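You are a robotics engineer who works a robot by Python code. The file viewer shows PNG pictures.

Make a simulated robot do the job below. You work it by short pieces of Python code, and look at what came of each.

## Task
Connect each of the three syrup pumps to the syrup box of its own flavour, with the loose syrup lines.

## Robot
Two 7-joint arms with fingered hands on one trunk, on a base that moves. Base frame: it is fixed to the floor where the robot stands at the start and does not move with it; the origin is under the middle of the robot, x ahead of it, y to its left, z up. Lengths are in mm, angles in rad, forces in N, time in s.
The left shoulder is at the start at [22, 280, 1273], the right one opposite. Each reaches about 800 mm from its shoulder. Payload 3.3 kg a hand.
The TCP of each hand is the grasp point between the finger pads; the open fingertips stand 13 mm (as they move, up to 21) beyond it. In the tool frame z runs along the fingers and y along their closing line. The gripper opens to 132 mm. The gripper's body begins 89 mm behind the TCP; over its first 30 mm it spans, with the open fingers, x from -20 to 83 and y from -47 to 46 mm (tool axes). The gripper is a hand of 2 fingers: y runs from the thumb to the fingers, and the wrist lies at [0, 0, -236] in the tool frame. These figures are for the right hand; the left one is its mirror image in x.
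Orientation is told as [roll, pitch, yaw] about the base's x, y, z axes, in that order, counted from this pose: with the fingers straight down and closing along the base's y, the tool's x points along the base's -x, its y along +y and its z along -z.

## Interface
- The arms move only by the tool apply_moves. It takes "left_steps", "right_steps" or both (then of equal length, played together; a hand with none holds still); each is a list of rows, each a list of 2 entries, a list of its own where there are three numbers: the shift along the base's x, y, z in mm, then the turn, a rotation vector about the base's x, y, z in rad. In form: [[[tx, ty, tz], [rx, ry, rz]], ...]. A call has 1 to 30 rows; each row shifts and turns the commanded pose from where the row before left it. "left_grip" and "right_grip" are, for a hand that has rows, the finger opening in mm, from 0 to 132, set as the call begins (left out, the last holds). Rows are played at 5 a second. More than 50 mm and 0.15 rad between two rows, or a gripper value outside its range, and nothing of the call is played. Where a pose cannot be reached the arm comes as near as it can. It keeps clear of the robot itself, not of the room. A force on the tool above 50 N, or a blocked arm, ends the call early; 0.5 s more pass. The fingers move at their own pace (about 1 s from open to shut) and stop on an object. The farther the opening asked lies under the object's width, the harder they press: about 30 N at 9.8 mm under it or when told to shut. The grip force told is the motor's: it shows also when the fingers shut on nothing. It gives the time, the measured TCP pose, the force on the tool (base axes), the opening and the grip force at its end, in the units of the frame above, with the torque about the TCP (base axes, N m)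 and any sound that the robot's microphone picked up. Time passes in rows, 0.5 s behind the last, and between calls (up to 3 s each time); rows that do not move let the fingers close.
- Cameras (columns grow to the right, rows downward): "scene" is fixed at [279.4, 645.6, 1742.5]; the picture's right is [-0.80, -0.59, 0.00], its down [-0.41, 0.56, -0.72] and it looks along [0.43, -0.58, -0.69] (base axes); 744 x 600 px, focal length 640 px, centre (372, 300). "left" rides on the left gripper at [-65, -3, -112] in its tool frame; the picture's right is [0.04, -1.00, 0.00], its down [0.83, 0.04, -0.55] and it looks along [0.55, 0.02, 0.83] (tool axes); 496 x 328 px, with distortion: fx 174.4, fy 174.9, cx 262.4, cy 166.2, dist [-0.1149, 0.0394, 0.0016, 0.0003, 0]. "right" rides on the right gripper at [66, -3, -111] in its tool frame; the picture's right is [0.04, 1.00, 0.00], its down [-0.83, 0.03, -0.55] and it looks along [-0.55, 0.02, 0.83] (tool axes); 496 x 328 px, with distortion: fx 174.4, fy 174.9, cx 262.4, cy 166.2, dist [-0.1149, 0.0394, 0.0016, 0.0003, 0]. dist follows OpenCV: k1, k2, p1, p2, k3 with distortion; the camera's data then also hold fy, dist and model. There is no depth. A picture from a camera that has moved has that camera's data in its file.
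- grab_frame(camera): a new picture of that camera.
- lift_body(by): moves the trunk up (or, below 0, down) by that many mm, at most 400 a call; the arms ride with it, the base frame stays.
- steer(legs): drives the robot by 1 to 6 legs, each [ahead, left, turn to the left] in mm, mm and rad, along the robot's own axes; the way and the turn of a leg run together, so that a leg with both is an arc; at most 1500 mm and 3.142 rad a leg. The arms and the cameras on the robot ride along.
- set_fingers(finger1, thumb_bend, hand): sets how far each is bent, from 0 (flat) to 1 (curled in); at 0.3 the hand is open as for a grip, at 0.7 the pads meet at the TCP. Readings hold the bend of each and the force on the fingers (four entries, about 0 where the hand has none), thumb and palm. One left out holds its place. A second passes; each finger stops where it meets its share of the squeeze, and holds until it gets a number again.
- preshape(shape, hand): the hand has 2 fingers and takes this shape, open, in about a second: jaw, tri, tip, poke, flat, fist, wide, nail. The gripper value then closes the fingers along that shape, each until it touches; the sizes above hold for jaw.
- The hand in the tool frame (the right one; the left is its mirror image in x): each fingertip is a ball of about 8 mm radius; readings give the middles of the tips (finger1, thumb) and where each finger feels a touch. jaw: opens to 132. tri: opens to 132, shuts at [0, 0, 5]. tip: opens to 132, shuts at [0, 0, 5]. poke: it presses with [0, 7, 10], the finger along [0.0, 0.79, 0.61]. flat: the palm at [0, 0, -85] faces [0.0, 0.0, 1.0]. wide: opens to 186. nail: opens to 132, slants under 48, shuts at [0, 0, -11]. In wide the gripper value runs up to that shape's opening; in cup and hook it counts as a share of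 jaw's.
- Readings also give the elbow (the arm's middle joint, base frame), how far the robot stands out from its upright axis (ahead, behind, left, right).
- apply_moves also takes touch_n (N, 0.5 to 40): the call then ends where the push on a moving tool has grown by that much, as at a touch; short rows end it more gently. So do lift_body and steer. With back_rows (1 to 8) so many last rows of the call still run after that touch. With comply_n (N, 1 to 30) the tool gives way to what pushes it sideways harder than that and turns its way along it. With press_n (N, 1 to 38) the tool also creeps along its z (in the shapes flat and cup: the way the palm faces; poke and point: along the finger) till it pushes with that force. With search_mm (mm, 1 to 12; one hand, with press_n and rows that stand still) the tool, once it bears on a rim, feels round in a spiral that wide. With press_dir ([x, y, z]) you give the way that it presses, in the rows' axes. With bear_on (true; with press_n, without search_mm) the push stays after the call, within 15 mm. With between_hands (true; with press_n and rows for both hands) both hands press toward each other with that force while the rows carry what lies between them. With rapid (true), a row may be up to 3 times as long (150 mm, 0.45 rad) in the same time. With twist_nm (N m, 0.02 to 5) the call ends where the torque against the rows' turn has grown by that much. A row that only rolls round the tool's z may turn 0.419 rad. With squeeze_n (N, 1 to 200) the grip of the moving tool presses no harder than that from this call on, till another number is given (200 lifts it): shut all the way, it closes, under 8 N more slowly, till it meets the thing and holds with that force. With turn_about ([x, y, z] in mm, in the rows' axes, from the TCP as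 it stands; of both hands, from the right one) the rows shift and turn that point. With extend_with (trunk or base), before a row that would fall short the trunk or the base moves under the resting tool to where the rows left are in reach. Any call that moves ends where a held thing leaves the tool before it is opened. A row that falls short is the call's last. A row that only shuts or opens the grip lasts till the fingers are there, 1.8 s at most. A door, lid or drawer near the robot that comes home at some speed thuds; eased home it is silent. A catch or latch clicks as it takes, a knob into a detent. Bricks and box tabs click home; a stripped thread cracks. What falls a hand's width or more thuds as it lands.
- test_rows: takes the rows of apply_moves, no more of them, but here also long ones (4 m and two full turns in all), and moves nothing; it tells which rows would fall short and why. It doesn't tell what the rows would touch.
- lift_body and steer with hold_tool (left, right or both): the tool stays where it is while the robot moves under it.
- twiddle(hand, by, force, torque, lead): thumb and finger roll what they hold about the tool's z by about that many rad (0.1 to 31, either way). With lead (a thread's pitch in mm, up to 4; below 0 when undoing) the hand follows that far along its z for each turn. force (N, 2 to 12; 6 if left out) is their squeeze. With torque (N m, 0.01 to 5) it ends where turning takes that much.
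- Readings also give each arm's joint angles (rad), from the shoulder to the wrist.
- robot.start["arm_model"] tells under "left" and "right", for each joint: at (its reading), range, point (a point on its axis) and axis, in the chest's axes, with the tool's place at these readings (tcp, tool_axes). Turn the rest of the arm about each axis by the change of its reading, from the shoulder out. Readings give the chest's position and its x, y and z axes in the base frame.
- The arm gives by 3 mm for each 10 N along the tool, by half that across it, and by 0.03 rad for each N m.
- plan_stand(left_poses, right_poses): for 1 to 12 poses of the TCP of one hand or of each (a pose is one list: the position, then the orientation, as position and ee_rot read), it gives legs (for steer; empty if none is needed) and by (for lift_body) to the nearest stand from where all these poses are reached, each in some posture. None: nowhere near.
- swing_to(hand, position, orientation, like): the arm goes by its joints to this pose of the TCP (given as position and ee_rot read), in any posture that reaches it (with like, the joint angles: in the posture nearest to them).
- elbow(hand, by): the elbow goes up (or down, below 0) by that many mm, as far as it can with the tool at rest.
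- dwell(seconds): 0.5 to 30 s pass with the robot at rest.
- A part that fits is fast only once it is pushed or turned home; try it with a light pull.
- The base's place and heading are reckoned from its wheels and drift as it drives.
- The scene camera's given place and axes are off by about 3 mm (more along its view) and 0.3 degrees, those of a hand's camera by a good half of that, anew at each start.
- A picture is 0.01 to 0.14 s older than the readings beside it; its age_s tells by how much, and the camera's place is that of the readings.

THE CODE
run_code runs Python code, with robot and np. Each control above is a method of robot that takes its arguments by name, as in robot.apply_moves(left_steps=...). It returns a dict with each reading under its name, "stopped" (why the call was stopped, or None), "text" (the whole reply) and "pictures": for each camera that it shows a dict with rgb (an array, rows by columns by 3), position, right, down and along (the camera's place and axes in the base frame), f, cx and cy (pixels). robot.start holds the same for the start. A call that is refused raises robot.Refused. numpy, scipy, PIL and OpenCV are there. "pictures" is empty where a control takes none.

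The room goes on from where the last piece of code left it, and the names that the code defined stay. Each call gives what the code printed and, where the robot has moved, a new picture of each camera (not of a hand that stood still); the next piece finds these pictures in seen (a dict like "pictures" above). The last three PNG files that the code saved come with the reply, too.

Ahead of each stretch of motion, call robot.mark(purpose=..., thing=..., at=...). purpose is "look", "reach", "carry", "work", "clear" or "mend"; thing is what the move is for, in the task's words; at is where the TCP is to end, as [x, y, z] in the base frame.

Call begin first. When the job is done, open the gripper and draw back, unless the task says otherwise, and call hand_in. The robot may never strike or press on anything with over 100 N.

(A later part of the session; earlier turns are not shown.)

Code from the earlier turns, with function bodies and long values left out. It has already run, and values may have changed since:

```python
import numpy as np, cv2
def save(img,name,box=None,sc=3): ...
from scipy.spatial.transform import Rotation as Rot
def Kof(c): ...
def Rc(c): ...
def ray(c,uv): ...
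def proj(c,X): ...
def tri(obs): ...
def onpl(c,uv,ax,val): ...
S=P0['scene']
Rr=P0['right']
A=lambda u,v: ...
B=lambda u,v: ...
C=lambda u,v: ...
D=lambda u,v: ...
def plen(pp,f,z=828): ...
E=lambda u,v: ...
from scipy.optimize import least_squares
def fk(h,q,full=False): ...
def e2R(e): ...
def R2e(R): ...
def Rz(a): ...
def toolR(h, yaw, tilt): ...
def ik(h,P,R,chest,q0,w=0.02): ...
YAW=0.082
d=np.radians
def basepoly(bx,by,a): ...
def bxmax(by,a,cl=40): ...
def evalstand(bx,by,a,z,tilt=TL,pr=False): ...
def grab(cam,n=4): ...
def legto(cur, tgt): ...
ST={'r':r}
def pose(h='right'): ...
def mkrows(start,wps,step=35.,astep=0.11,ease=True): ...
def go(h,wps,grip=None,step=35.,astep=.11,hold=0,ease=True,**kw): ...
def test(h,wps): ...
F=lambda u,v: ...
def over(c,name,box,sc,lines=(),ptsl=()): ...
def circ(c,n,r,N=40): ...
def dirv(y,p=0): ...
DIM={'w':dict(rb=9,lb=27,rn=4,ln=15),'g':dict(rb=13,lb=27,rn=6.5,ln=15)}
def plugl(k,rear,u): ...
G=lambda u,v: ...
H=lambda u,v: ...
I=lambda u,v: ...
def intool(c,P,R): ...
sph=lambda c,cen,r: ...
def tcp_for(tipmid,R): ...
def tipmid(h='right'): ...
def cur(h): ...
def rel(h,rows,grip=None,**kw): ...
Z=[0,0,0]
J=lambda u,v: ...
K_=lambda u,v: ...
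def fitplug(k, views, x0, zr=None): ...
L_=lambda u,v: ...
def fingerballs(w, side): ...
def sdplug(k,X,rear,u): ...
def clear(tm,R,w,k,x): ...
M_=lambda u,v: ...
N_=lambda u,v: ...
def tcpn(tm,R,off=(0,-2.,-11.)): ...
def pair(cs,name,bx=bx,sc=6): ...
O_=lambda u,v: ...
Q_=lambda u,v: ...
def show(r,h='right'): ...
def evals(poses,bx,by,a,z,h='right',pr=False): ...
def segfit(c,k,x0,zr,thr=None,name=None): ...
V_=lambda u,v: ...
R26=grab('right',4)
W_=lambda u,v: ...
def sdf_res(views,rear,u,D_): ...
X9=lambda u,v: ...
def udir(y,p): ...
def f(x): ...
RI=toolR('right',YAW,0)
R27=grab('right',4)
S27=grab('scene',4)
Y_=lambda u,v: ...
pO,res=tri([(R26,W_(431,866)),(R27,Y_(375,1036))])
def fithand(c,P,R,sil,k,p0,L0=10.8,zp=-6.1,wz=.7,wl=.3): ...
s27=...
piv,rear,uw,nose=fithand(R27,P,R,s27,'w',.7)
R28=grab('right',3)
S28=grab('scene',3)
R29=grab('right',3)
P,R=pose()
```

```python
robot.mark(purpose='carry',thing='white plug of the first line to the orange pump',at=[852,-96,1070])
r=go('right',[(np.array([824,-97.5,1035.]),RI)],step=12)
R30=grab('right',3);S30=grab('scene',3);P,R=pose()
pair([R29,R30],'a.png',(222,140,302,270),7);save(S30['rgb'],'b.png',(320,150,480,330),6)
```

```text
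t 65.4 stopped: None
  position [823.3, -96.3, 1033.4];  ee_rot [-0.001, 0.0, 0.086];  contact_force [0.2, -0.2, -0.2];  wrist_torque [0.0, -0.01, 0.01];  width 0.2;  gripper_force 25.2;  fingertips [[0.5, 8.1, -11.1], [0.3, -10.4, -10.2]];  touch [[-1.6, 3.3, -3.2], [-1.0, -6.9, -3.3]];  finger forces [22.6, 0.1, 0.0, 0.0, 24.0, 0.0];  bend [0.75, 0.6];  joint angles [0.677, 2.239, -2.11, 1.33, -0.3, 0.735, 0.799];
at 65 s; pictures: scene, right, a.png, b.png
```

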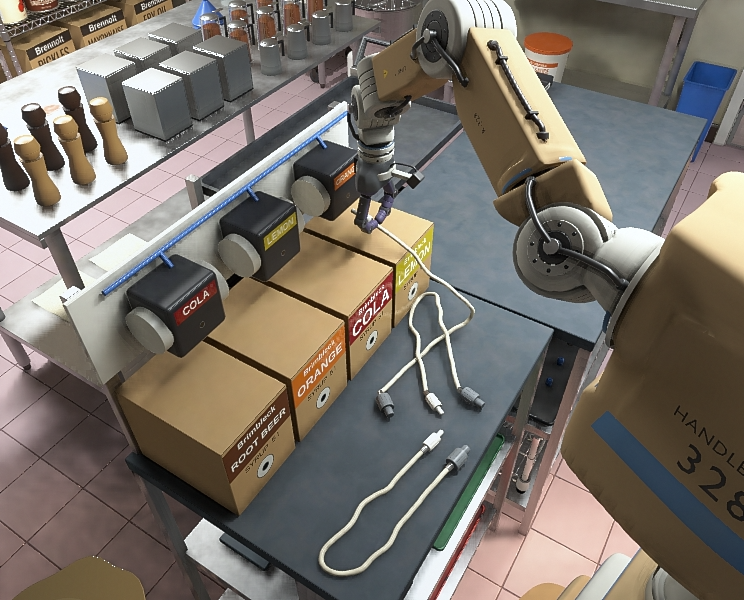

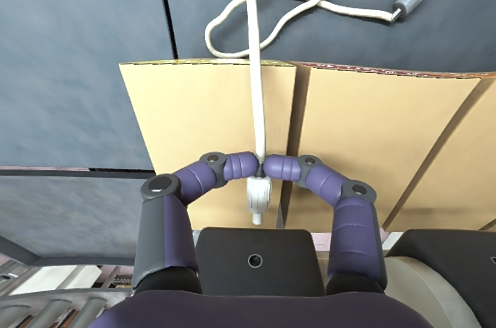

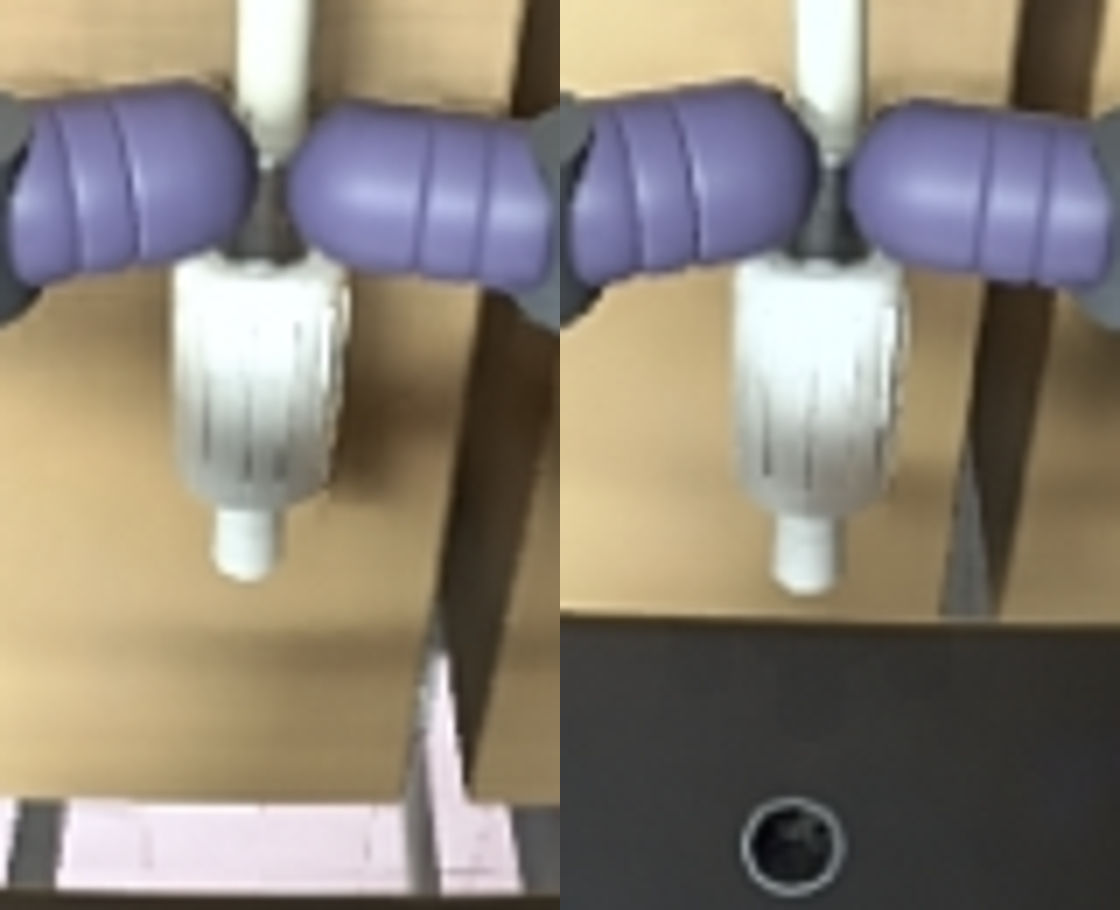

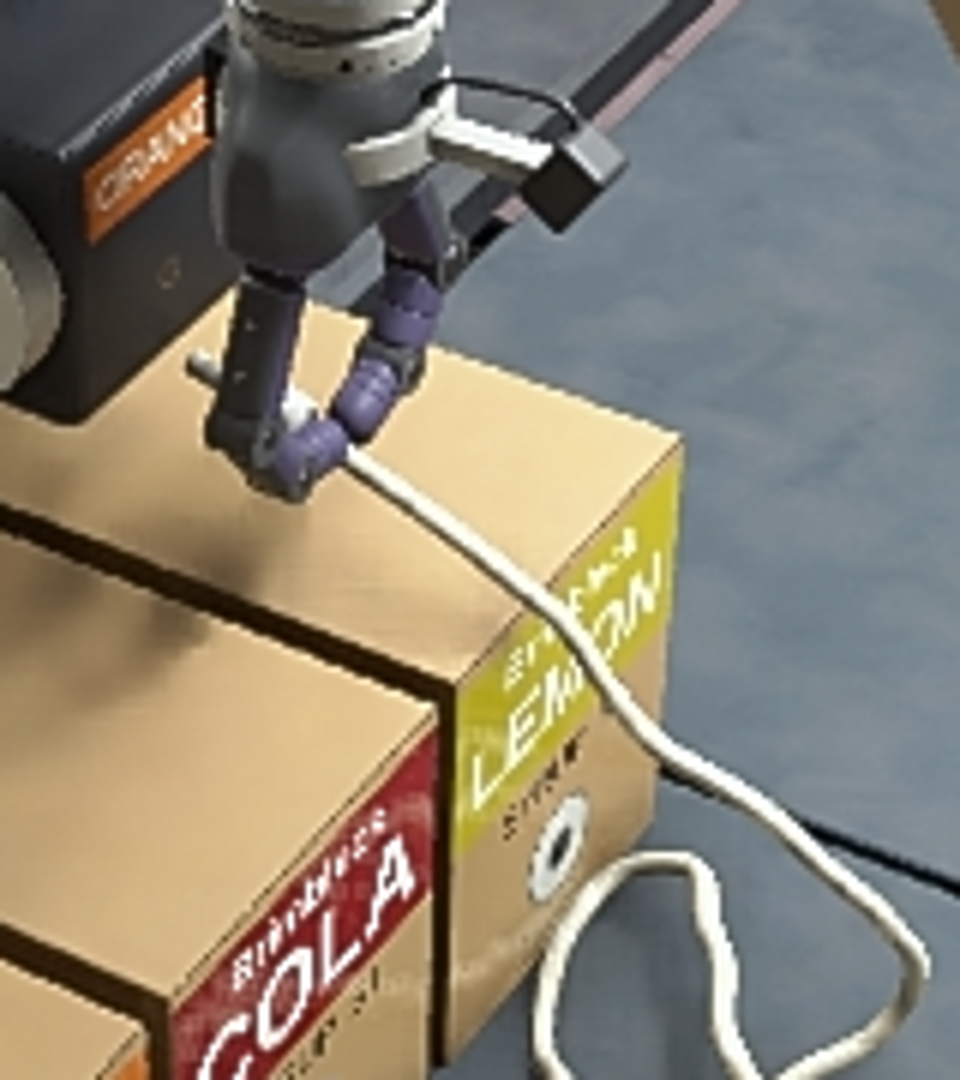

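```python
R30=grab('right',6);S30=grab('scene',8)
save(R30['rgb'],'b.png',(232,160,292,280),10);save(S30['rgb'],'c.png',(335,180,385,235),18)
print('tube',*tri([(S,B(686,82)),(Rr,C(265,985))]),'stub',*tri([(S,B(706,110)),(Rr,C(265,955))]),'pump top front',*tri([(S,B(808,128)),(Rr,C(218,905))]),'panel',*tri([(S,B(775,0)),(Rr,C(103,1028))]))
```

```text
tube [ 962.6  -118.28 1160.85] [2.68 2.68] stub [ 948.55 -118.79 1147.24] [2.3 2.3] pump top front [ 895.42 -148.99 1139.59] [2.19 2.19] panel [ 973.74 -219.05 1177.66] [5.89 5.89]
at 65 s; pictures: b.png, c.png
```

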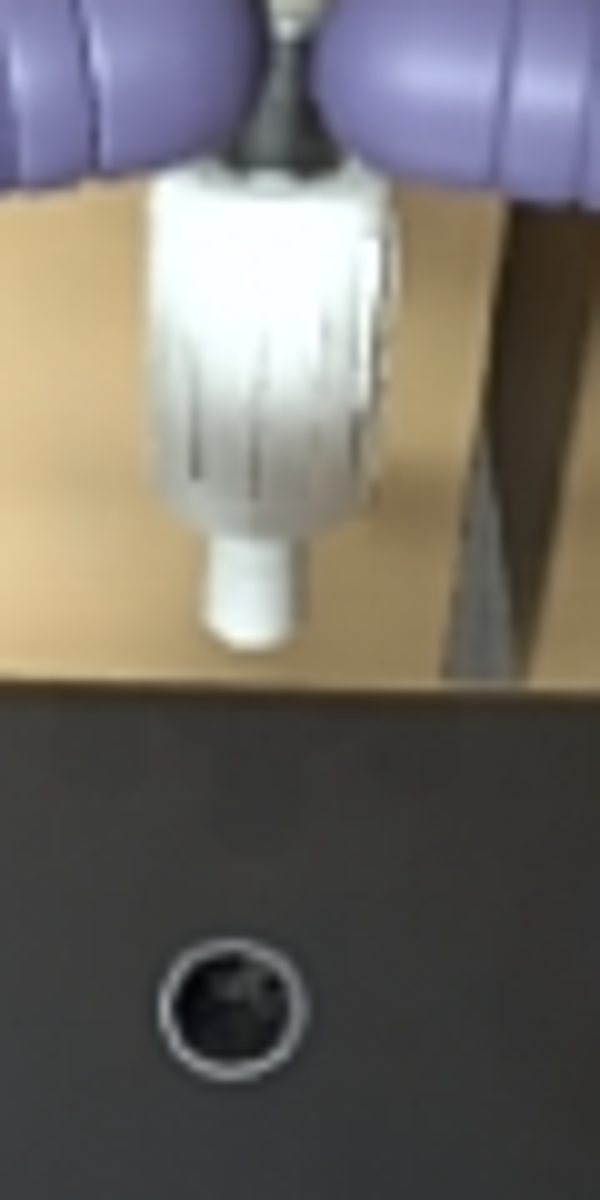

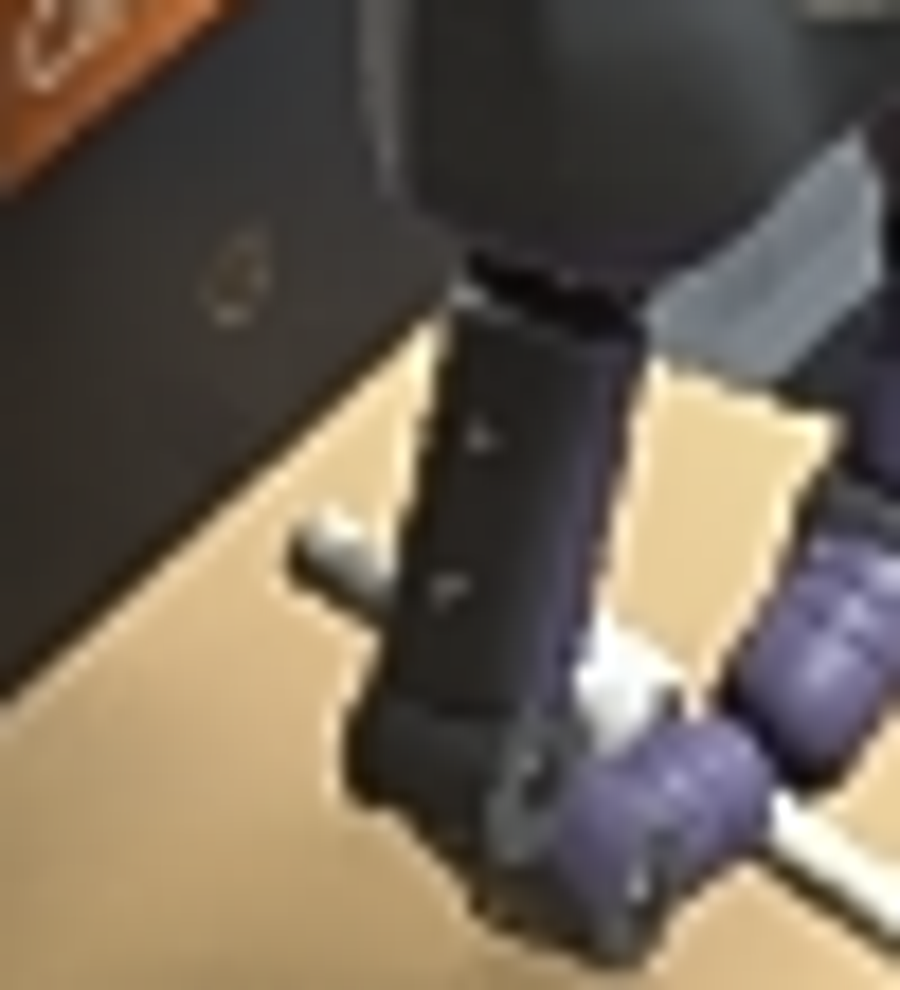

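```python
Za=lambda u,v:(232+u/10-.5,160+v/10-.5)
Zs=lambda u,v:(335+u/18-.5,180+v/18-.5)
s30=[Za(*p) for p in [(148,210),(148,330),(150,460),(165,505),(200,535),(310,538),(352,520),(376,470),(390,350),(400,230),(207,570),(204,612),(222,642),(250,651),(278,643),(296,610),(298,570)]]
piv,rear,uw,nose=fithand(R30,P,R,s30,'w',.25,L0=10.8,zp=-4.2)
port=onpl(R30,Za(234,1009),2,1076.5);print('port',port)
def shifted(c,uv,X):
    o,v=ray(c,uv);q=dict(c);dd=X-o;q['position']=o+(dd-(dd@v)*v);return q
Sx=shifted(S30,Zs(238,278),port);print('scene shift',Sx['position']-S30['position'])
print('nose by both',*tri([(R30,proj(R30,nose)[0]),(Sx,Zs(303,535))]))
over(Sx,'c.png',(335,180,385,235),18,plugl('w',rear,uw)+[sph(Sx,P+R@np.array(t),8) for t in ST['r']['right_fingertips']])
over(R30,'b.png',(232,160,292,280),10,plugl('w',rear,uw)+[circ(port,dirv(YAW),4.6)])
```

```text
pivot(tool) [-0.99 -4.65] L 13.0 rel yaw,pitch [-1.54 12.63] world yaw,pitch [ 3.4  12.63] nose [ 876.48  -94.13 1049.97] rms 0.27
port [ 888.79  -93.33 1076.5 ]
scene shift [ 3.66  7.54 -5.16]
nose by both [ 881.47  -93.93 1047.02] [0.84 0.84]
at 65 s; pictures: c.png, b.png
```

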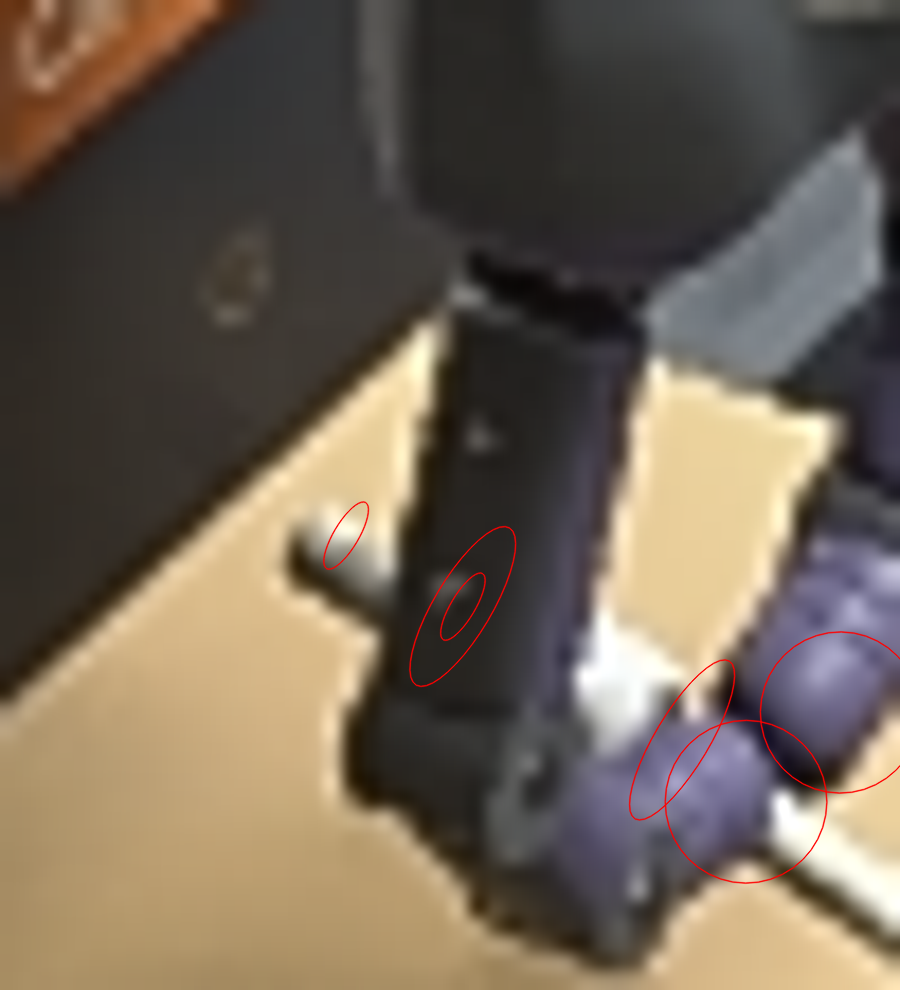

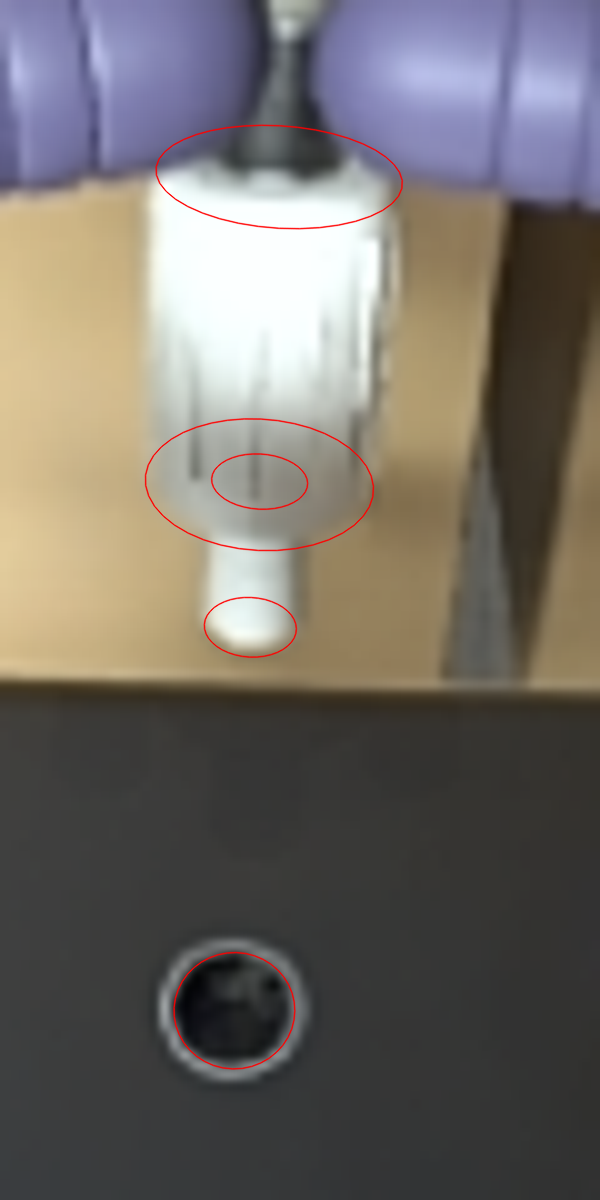

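```python
Sx=shifted(S30,Zs(303,535),nose)
port,res=tri([(R30,Za(234,1009)),(Sx,Zs(238,278))]);print(port,res)
nT=R.T@(nose-P);uT=R.T@uw;print(nT,uT)
def aim(nT,uT,target,udes,Rnow):
    # tool pose that puts the nose at target with the plug along udes, fingers level
    u0=Rnow@uT;y0=np.arctan2(u0[1],u0[0]);p0=np.arcsin(u0[2]);y1=np.arctan2(udes[1],udes[0]);p1=np.arcsin(udes[2])
    Rn_=Rz(y1)@Rot.from_euler('y',-(p1-p0)).as_matrix()@Rz(-y0)@Rnow
    return np.array(target)-Rn_@nT,Rn_
nrm=dirv(YAW)
Pt,Rt=aim(nT,uT,port-9*nrm+[0,0,-1.5],dirv(YAW,d(-1.5)),R);print(Pt,R2e(Rt))
r=go('right',[(Pt,Rt)],step=10,astep=.07)
R31=grab('right',6);S31=grab('scene',8);P,R=pose()
over(R31,'b.png',(232,160,292,260),10,plugl('w',P+R@nT-41.5*(R@uT),R@uT)+[circ(port,dirv(YAW),4.6)]);save(S31['rgb'],'c.png',(335,175,385,225),18)
```

```text
[ 883.53  -93.62 1078.88] [0.35 0.35]
[-53.17  -2.42 -16.57] [-0.98 -0.03 -0.22]
[ 819.01  -97.94 1074.3 ] [0.01 0.25 0.11]
t 67.0 stopped: None
  position [818.1, -97.1, 1075.0];  ee_rot [0.002, 0.247, 0.104];  contact_force [-1.3, 0.6, -0.9];  wrist_torque [0.02, -0.05, 0.01];  width 0.1;  gripper_force 24.9;  fingertips [[0.5, 8.1, -11.1], [0.3, -10.4, -10.2]];  touch [[-3.3, 3.0, -4.3], [-2.1, -6.2, -3.3]];  finger forces [22.0, 0.0, 0.0, 0.1, 24.5, 0.0];  bend [0.75, 0.6];  joint angles [0.504, 2.068, -2.119, 0.998, -0.344, 1.199, 0.761];
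at 67 s; pictures: scene, right, b.png, c.png
```

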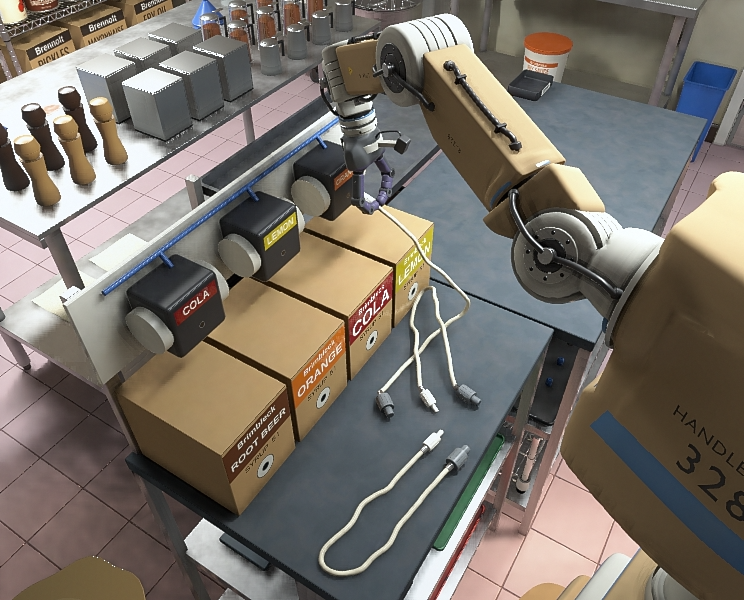

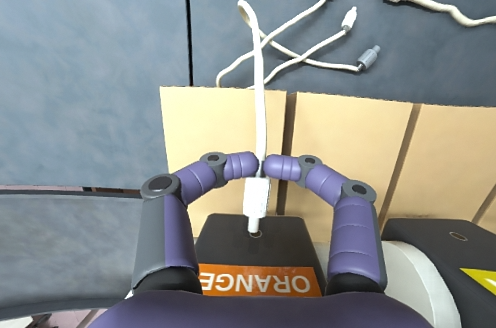

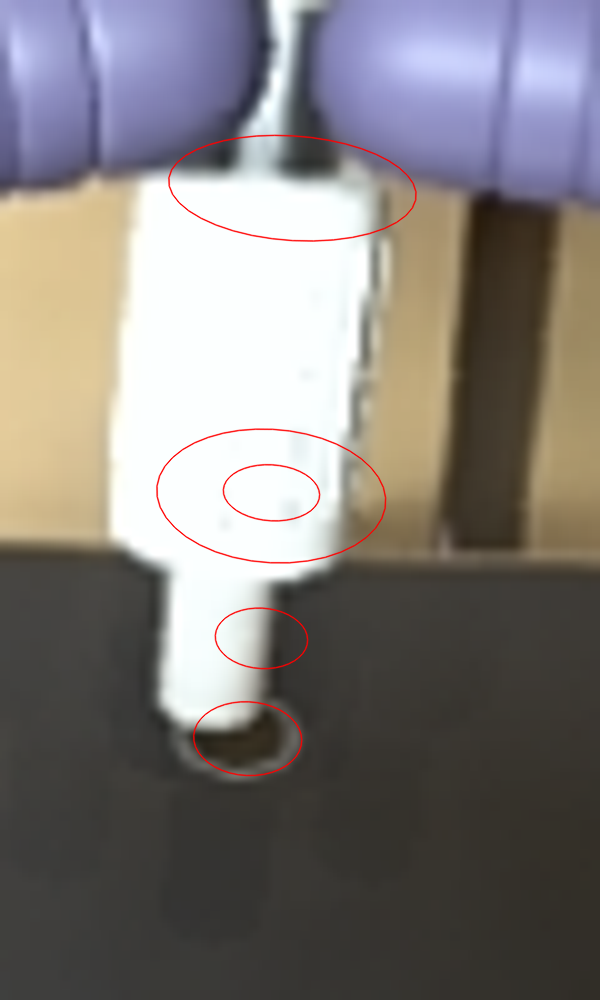

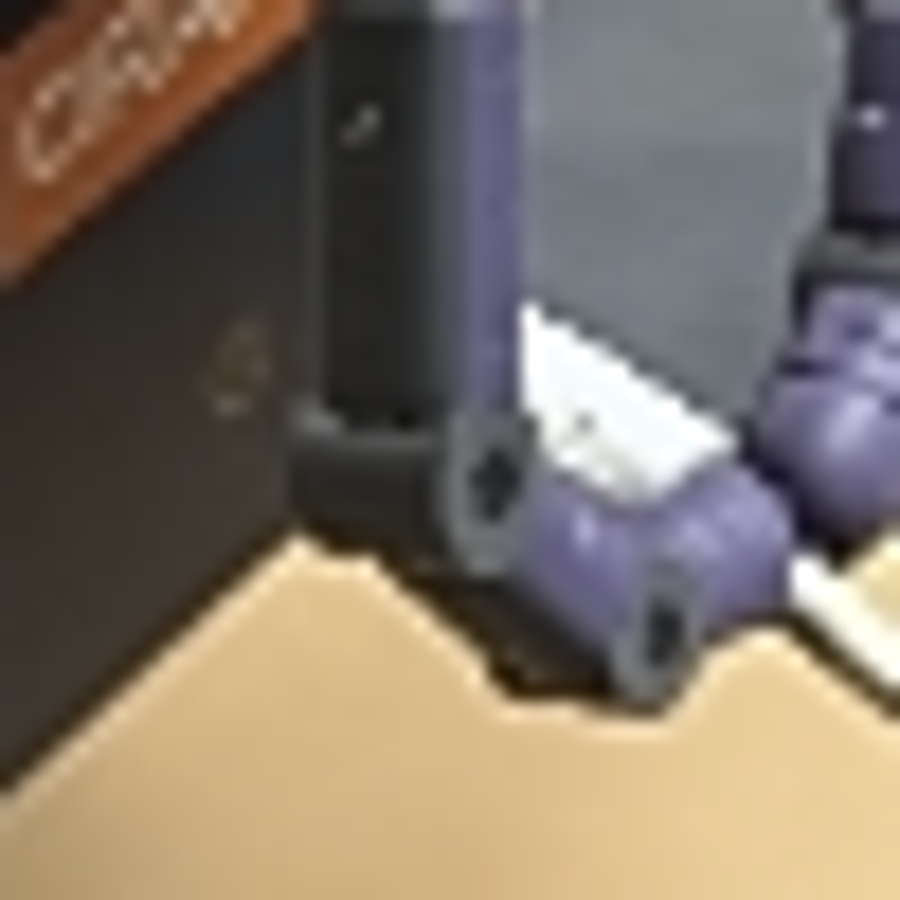

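```python
save(R31['rgb'],'a.png',(237,205,277,245),24)
s31=[Za(*p) for p in [(138,200),(124,330),(111,480),(113,535),(140,562),(290,580),(335,555),(362,500),(380,350),(392,220),(166,600),(158,690),(175,722),(205,732),(240,725),(262,695),(272,600),(200,178),(320,180)]]
piv,rear,uw,nose=fithand(R31,P,R,s31,'w',.4,L0=12,zp=-4.6)
pv31=Za(238,741)
print(*tri([(R30,Za(234,1009)),(R31,pv31)]),*tri([(R26,W_(431,866)),(R27,Y_(375,1036)),(R30,Za(234,1009)),(R31,pv31)]))
over(R31,'b.png',(232,160,292,260),10,plugl('w',rear,uw))
```

```text
pivot(tool) [-2.   -4.63] L 13.1 rel yaw,pitch [-5.12 23.36] world yaw,pitch [1.15 9.25] nose [ 873.31  -97.9  1088.26] rms 0.29
[ 883.88  -94.05 1079.06] [0.32 0.32] [ 883.99  -94.05 1078.97] [0.62 0.59 0.33 0.3 ]
at 67 s; pictures: a.png, b.png
```

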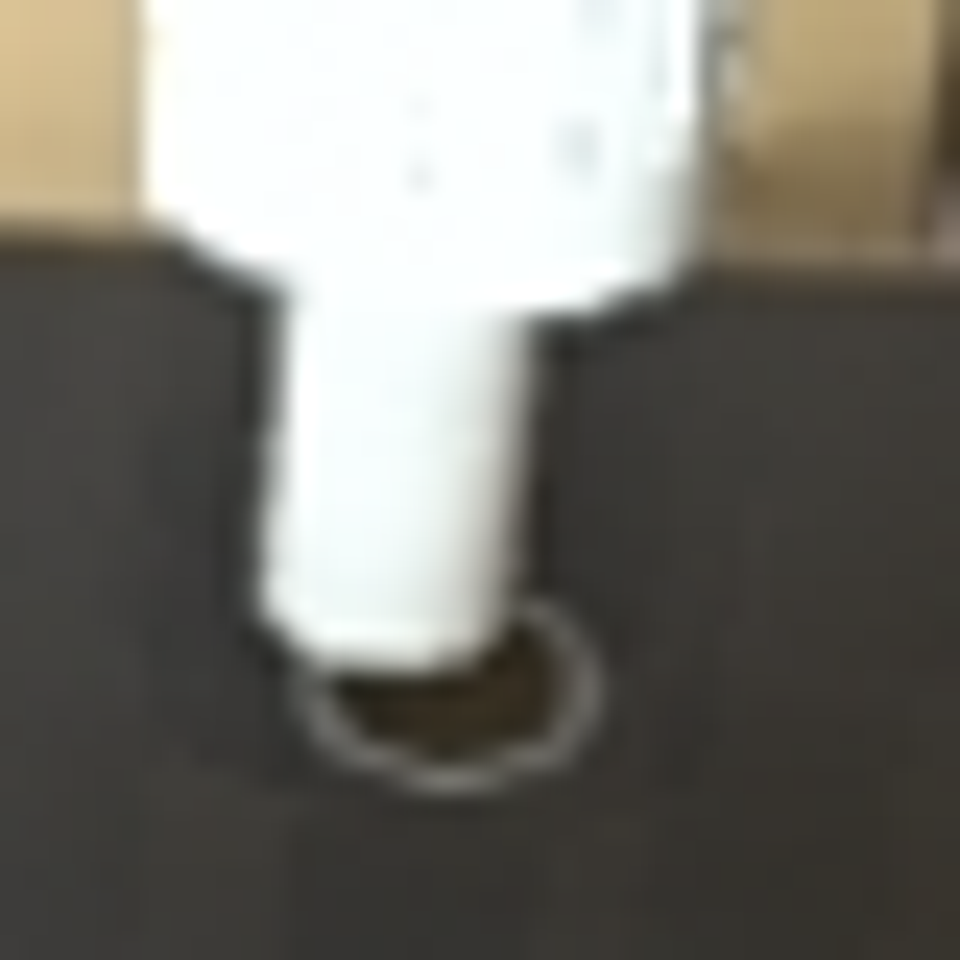

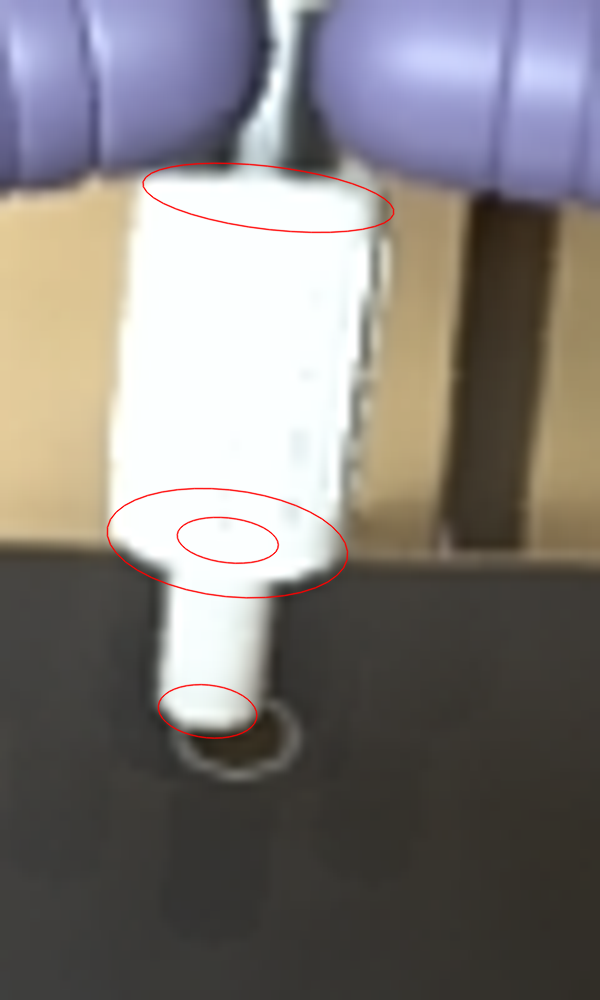

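```python
port=np.array([883.95,-94.05,1079.0])
nT=R.T@(nose-P);uT=R.T@uw
Pt,Rt=aim(nT,uT,port-3.5*nrm,dirv(YAW-.01,d(9.2)),R)
r=go('right',[(Pt,Rt)],step=4,astep=.05,touch_n=4)
R32=grab('right',6);P,R=pose();print(P+R@nT)
over(R32,'b.png',(232,170,282,250),12,plugl('w',P+R@nT-41.5*(R@uT),R@uT)[3:]+[circ(port,dirv(YAW),4.6)]);save(R32['rgb'],'a.png',(237,210,272,245),24)
```

```text
t 68.4 stopped: None
  position [825.7, -96.2, 1065.9];  ee_rot [0.002, 0.25, 0.159];  contact_force [-0.3, 0.4, -1.3];  wrist_torque [0.0, -0.03, 0.05];  width 0.1;  gripper_force 25.0;  fingertips [[0.5, 8.1, -11.1], [0.3, -10.4, -10.2]];  touch [[-2.8, 3.9, -3.7], [-2.1, -6.1, -3.0]];  finger forces [21.9, 0.1, 0.0, 0.1, 24.2, 0.1];  bend [0.75, 0.6];  joint angles [0.517, 2.025, -2.143, 0.953, -0.321, 1.206, 0.735];
[ 880.91  -93.96 1079.  ]
at 68 s; pictures: scene, right, b.png, a.png
```

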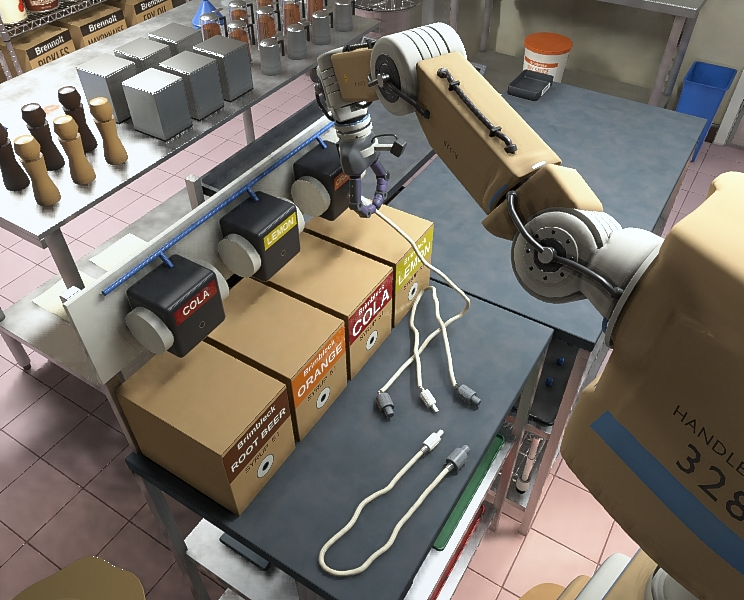

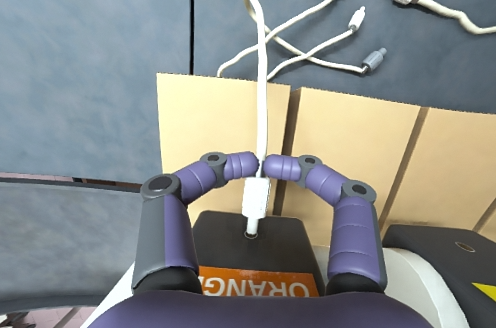

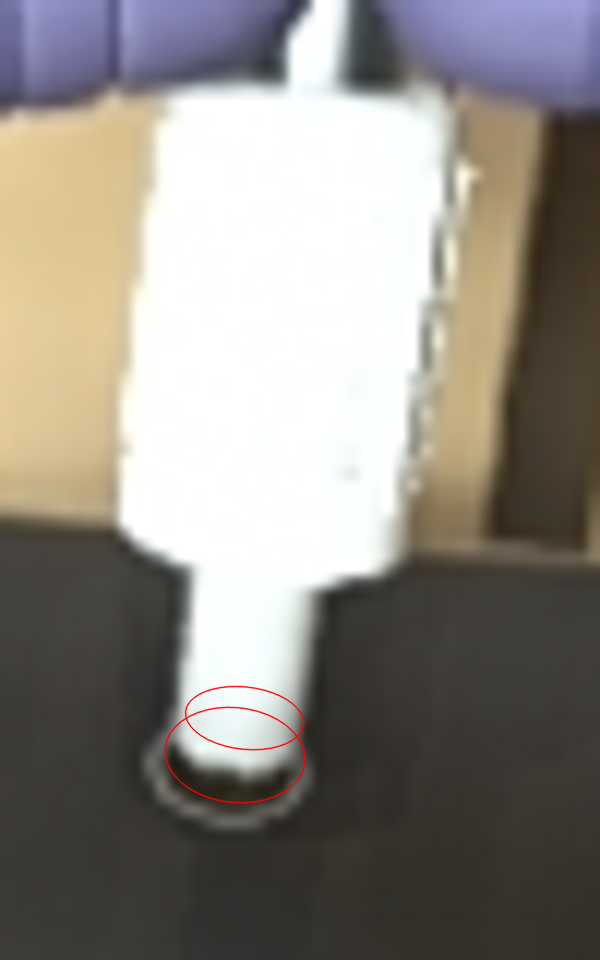

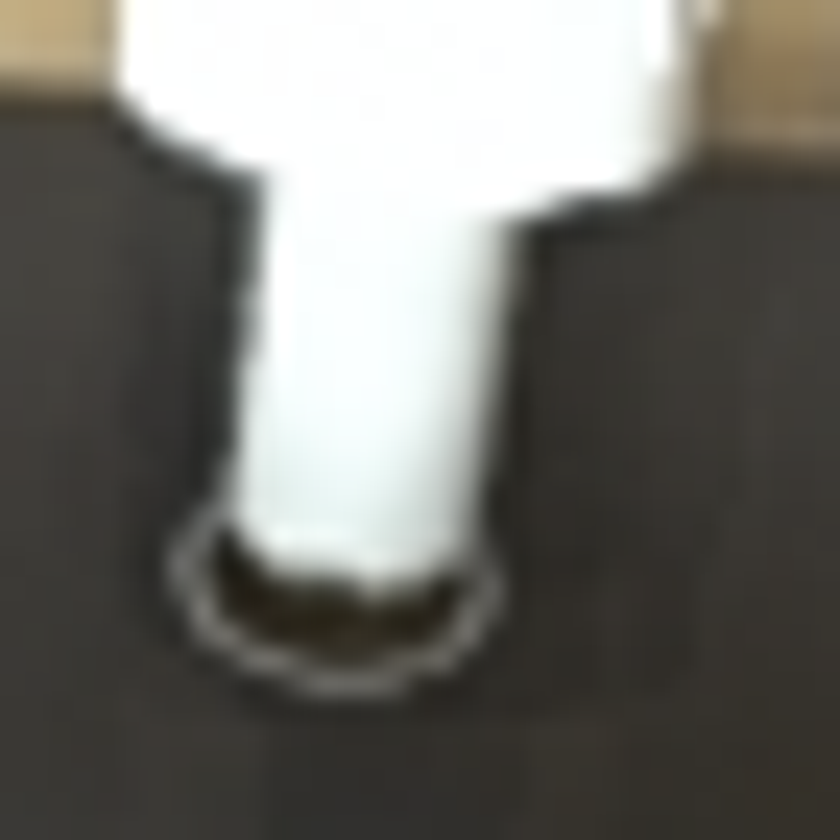

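```python
robot.mark(purpose='work',thing='white plug of the first line into the orange pump',at=(P+18*nrm+[0,0,7]).tolist())
P_0=P.copy()
r=rel('right',[(2*nrm,Z)]*3+[(2*nrm+[0,0,1],Z)]*3,touch_n=5)
R33=grab('right',4);P,R=pose();print('went',(P-P_0)@nrm,P-P_0)
save(R33['rgb'],'a.png',(232,170,282,250),12)
```

```text
t 69.9 stopped: stopped in row 5 (right hand): the force on the tool changed by as much as was asked; the commanded pose now lies on the row's line, as far along as the tool got
  position [831.7, -96.2, 1063.9];  ee_rot [0.001, 0.25, 0.159];  contact_force [-0.4, 0.5, -0.3];  wrist_torque [-0.01, -0.04, -0.02];  width 0.1;  gripper_force 24.9;  fingertips [[0.5, 8.1, -11.1], [-0.6, -10.6, -10.7]];  touch [[-2.9, 3.6, -4.0], [-1.9, -5.9, -2.7]];  finger forces [21.9, 0.0, 0.0, 0.1, 23.5, 0.0];  bend [0.74, 0.6];  joint angles [0.534, 2.002, -2.166, 0.906, -0.318, 1.23, 0.737];
went 5.979839300510915 [ 6.  0. -2.]
at 70 s; pictures: scene, right, a.png
```

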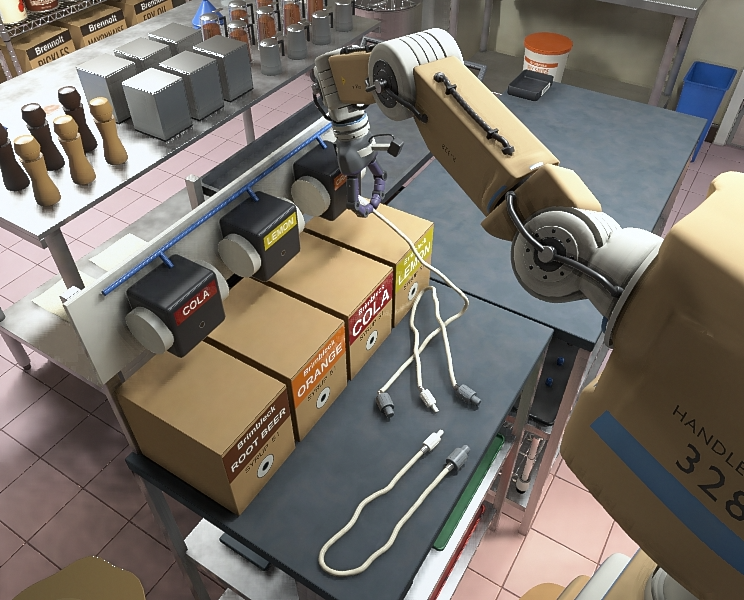

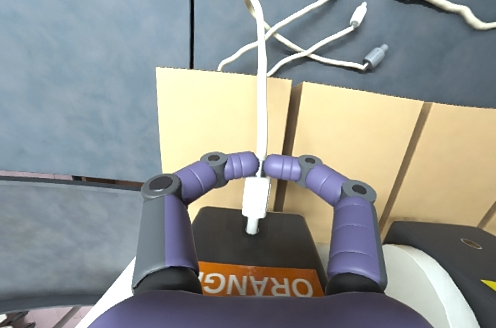

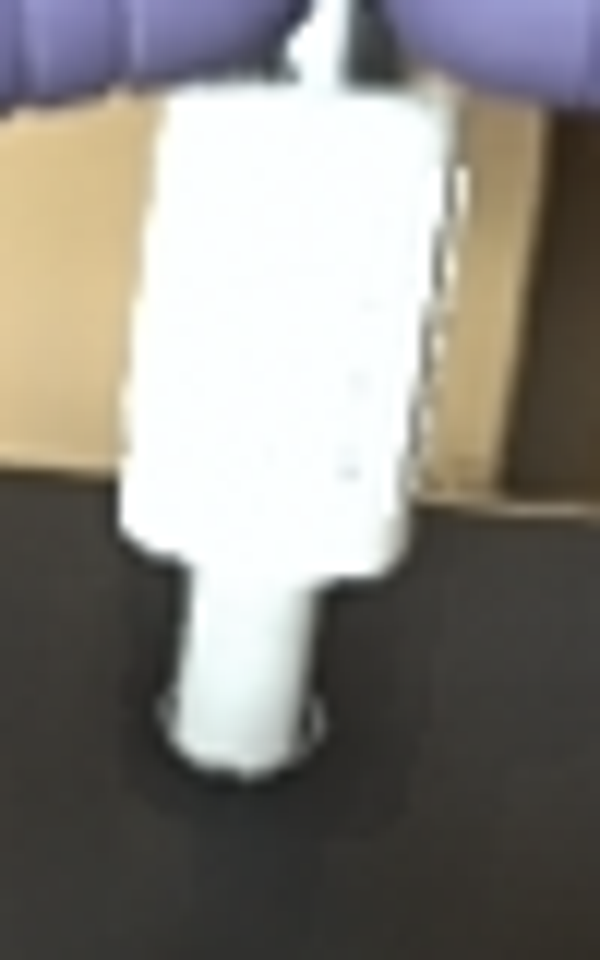

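```python
P_1=P.copy()
r=rel('right',[(-1*nrm+[0,0,-1.3],Z),([0,0,-1.4],Z),(Z,Z)]+[(2*nrm,Z)]*2+[(2*nrm+[0,0,.8],Z)]*3,touch_n=5)
R34=grab('right',4);P,R=pose();print('went',(P-P_1)@nrm,P-P_1)
save(R34['rgb'],'a.png',(232,170,282,250),12)
```

```text
t 71.8 stopped: stopped in row 7 (right hand): the force on the tool changed by as much as was asked; the commanded pose now lies on the row's line, as far along as the tool got
  position [833.8, -95.7, 1061.3];  ee_rot [0.001, 0.251, 0.158];  contact_force [-2.8, -0.1, -0.7];  wrist_torque [0.03, -0.05, 0.02];  width 0.1;  gripper_force 24.8;  fingertips [[0.5, 8.1, -11.1], [0.5, -9.7, -9.1]];  touch [[-3.5, 4.2, -4.0], [-1.9, -6.8, -3.1]];  finger forces [21.8, 0.0, 0.1, 0.0, 23.0, 0.0];  bend [0.74, 0.6];  joint angles [0.555, 1.981, -2.187, 0.874, -0.318, 1.243, 0.738];
went 2.133897823290417 [ 2.1  0.5 -2.6]
at 72 s; pictures: scene, a.png
```

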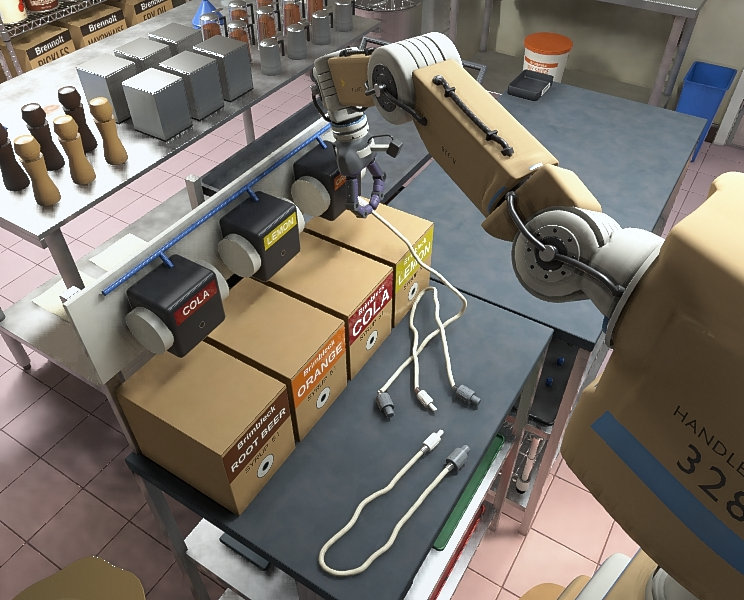

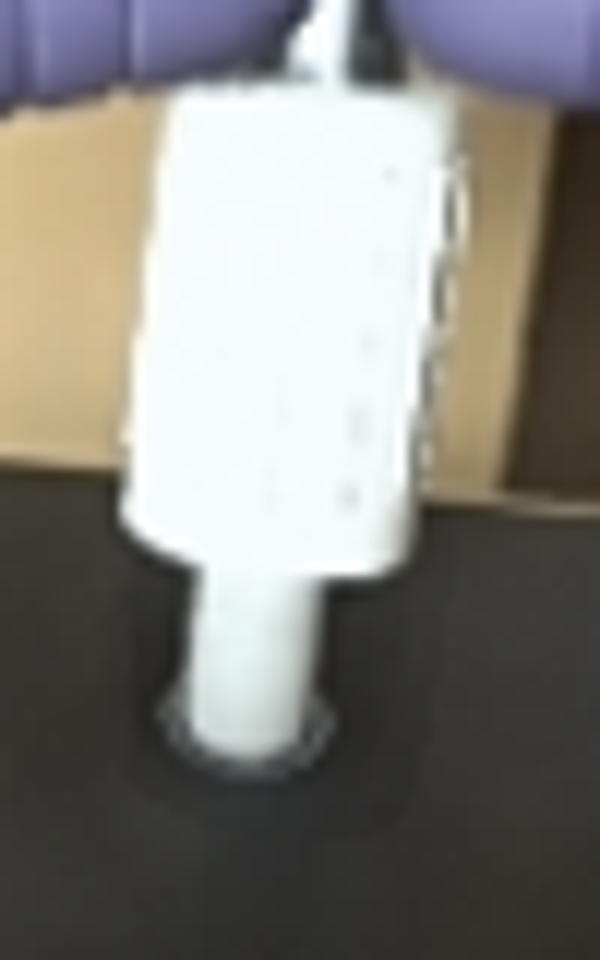

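```python
P_2=P.copy()
r=rel('right',[([0,0,1.6],Z)]*6+[(Z,Z)]*2,press_n=7,press_dir=nrm.tolist())
R35=grab('right',4);P,R=pose();print('went',(P-P_2)@nrm,P-P_2)
save(R35['rgb'],'a.png',(232,160,282,250),12)
```

```text
t 74.0 stopped: None
  position [833.7, -95.6, 1070.0];  ee_rot [0.003, 0.253, 0.157];  contact_force [-7.1, -0.4, -1.5];  wrist_torque [0.02, 0.04, 0.0];  width 0.1;  gripper_force 25.0;  fingertips [[0.5, 8.1, -11.1], [0.5, -9.7, -9.1]];  touch [[-4.4, 4.1, -4.3], [-3.7, -5.5, -3.0]];  finger forces [21.6, 0.0, 0.0, 0.0, 22.5, 0.0];  bend [0.75, 0.61];  joint angles [0.532, 1.988, -2.171, 0.866, -0.318, 1.269, 0.737];
went -0.09147317471941978 [-0.1  0.1  8.7]
at 74 s; pictures: scene, right, a.png
```

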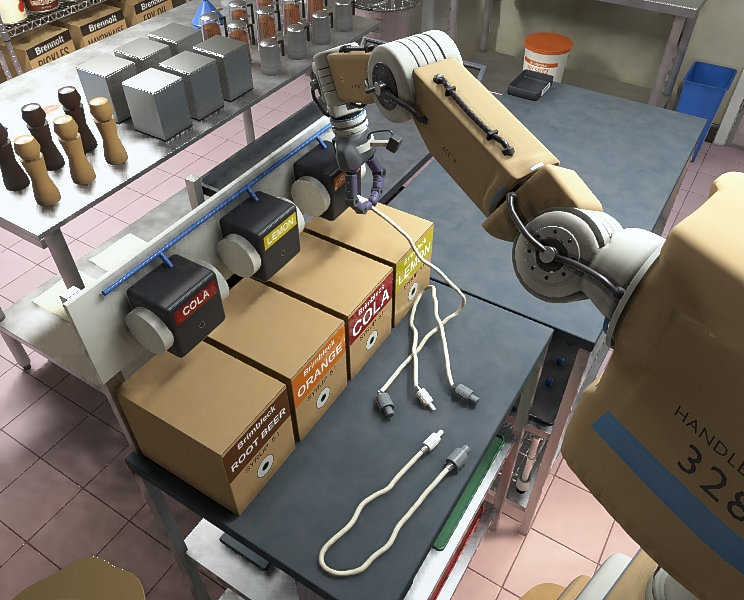

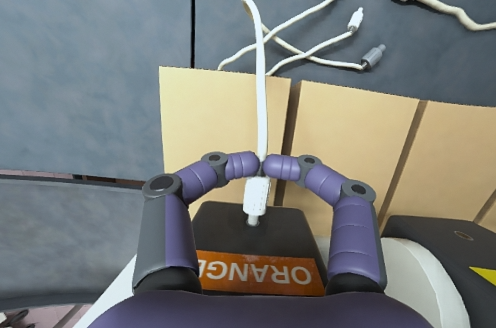

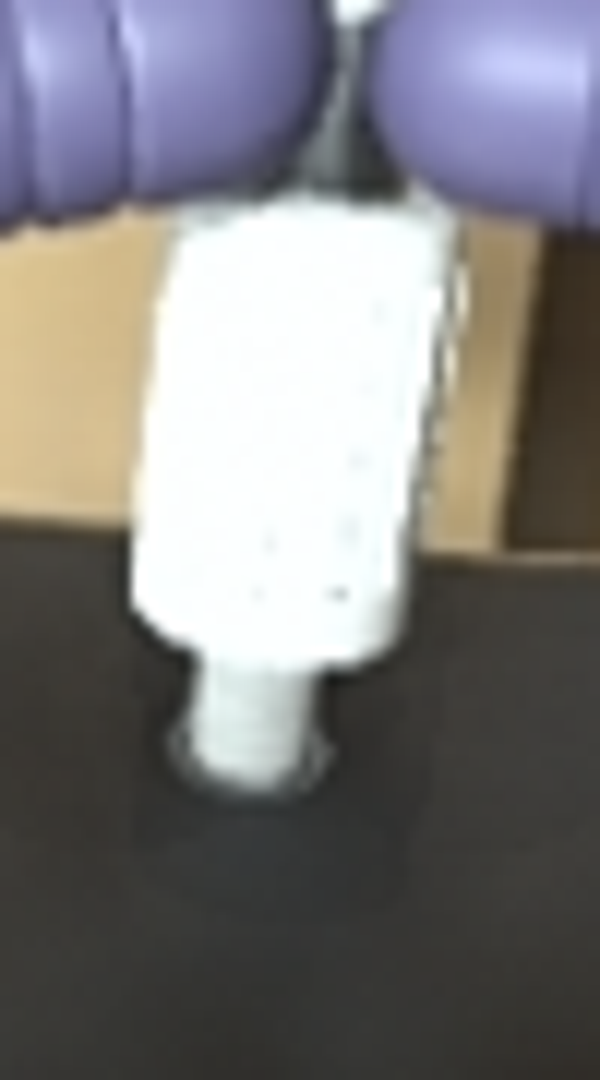

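```python
Zb=lambda u,v:(232+u/12-.5,160+v/12-.5)
s35=[Zb(*p) for p in [(172,250),(152,370),(136,500),(131,600),(150,630),(190,655),(330,672),(375,660),(402,630),(420,520),(447,400),(463,290),(197,680),(193,730),(317,700),(312,745)]]
piv,rear,uw,nose=fithand(R35,P,R,s35,'w',.25,L0=12,zp=-4.6)
pp=onpl(R35,Zb(250,750),0,port[0]);print('port by ray',pp,'nose-port',(nose-pp)@nrm,nose-pp)
over(R35,'a.png',(232,160,282,250),12,plugl('w',rear,uw)+[circ(pp,nrm,5.2)])
```

```text
pivot(tool) [-1.79 -4.66] L 12.7 rel yaw,pitch [-6.28 21.98] world yaw,pitch [3.06 7.55] nose [ 888.76  -94.33 1081.62] rms 0.16
port by ray [ 883.95  -94.49 1081.2 ] nose-port 4.80671578453723 [4.81 0.16 0.42]
at 74 s; pictures: a.png
```

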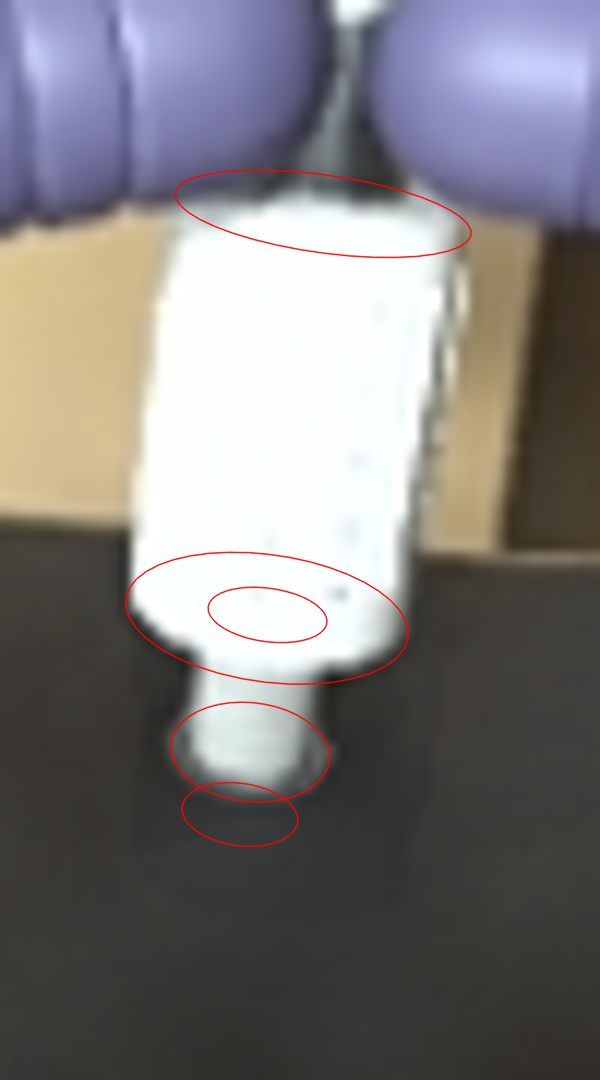

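```python
P_3=P.copy()
r=rel('right',[([0,0,1.7],Z)]*3+[(Z,Z)]*4,press_n=14,press_dir=nrm.tolist())
R36=grab('right',4);P,R=pose();print('went',(P-P_3)@nrm,P-P_3)
save(R36['rgb'],'a.png',(232,160,282,250),12)
```

```text
t 75.8 stopped: None
  position [853.8, -93.6, 1076.5];  ee_rot [0.001, 0.251, 0.157];  contact_force [-0.1, -0.6, 0.9];  wrist_torque [0.04, -0.02, -0.02];  width 0.1;  gripper_force 24.1;  fingertips [[0.2, 4.0, -12.1], [0.2, -7.4, -12.2]];  finger forces [0.0, 0.0, 0.0, 0.0, 0.0, 0.1];  bend [0.77, 0.86];  joint angles [0.607, 1.913, -2.276, 0.672, -0.291, 1.388, 0.757];
went 20.196277929158224 [20.1  2.   6.5]
at 76 s; pictures: scene, right, a.png
```

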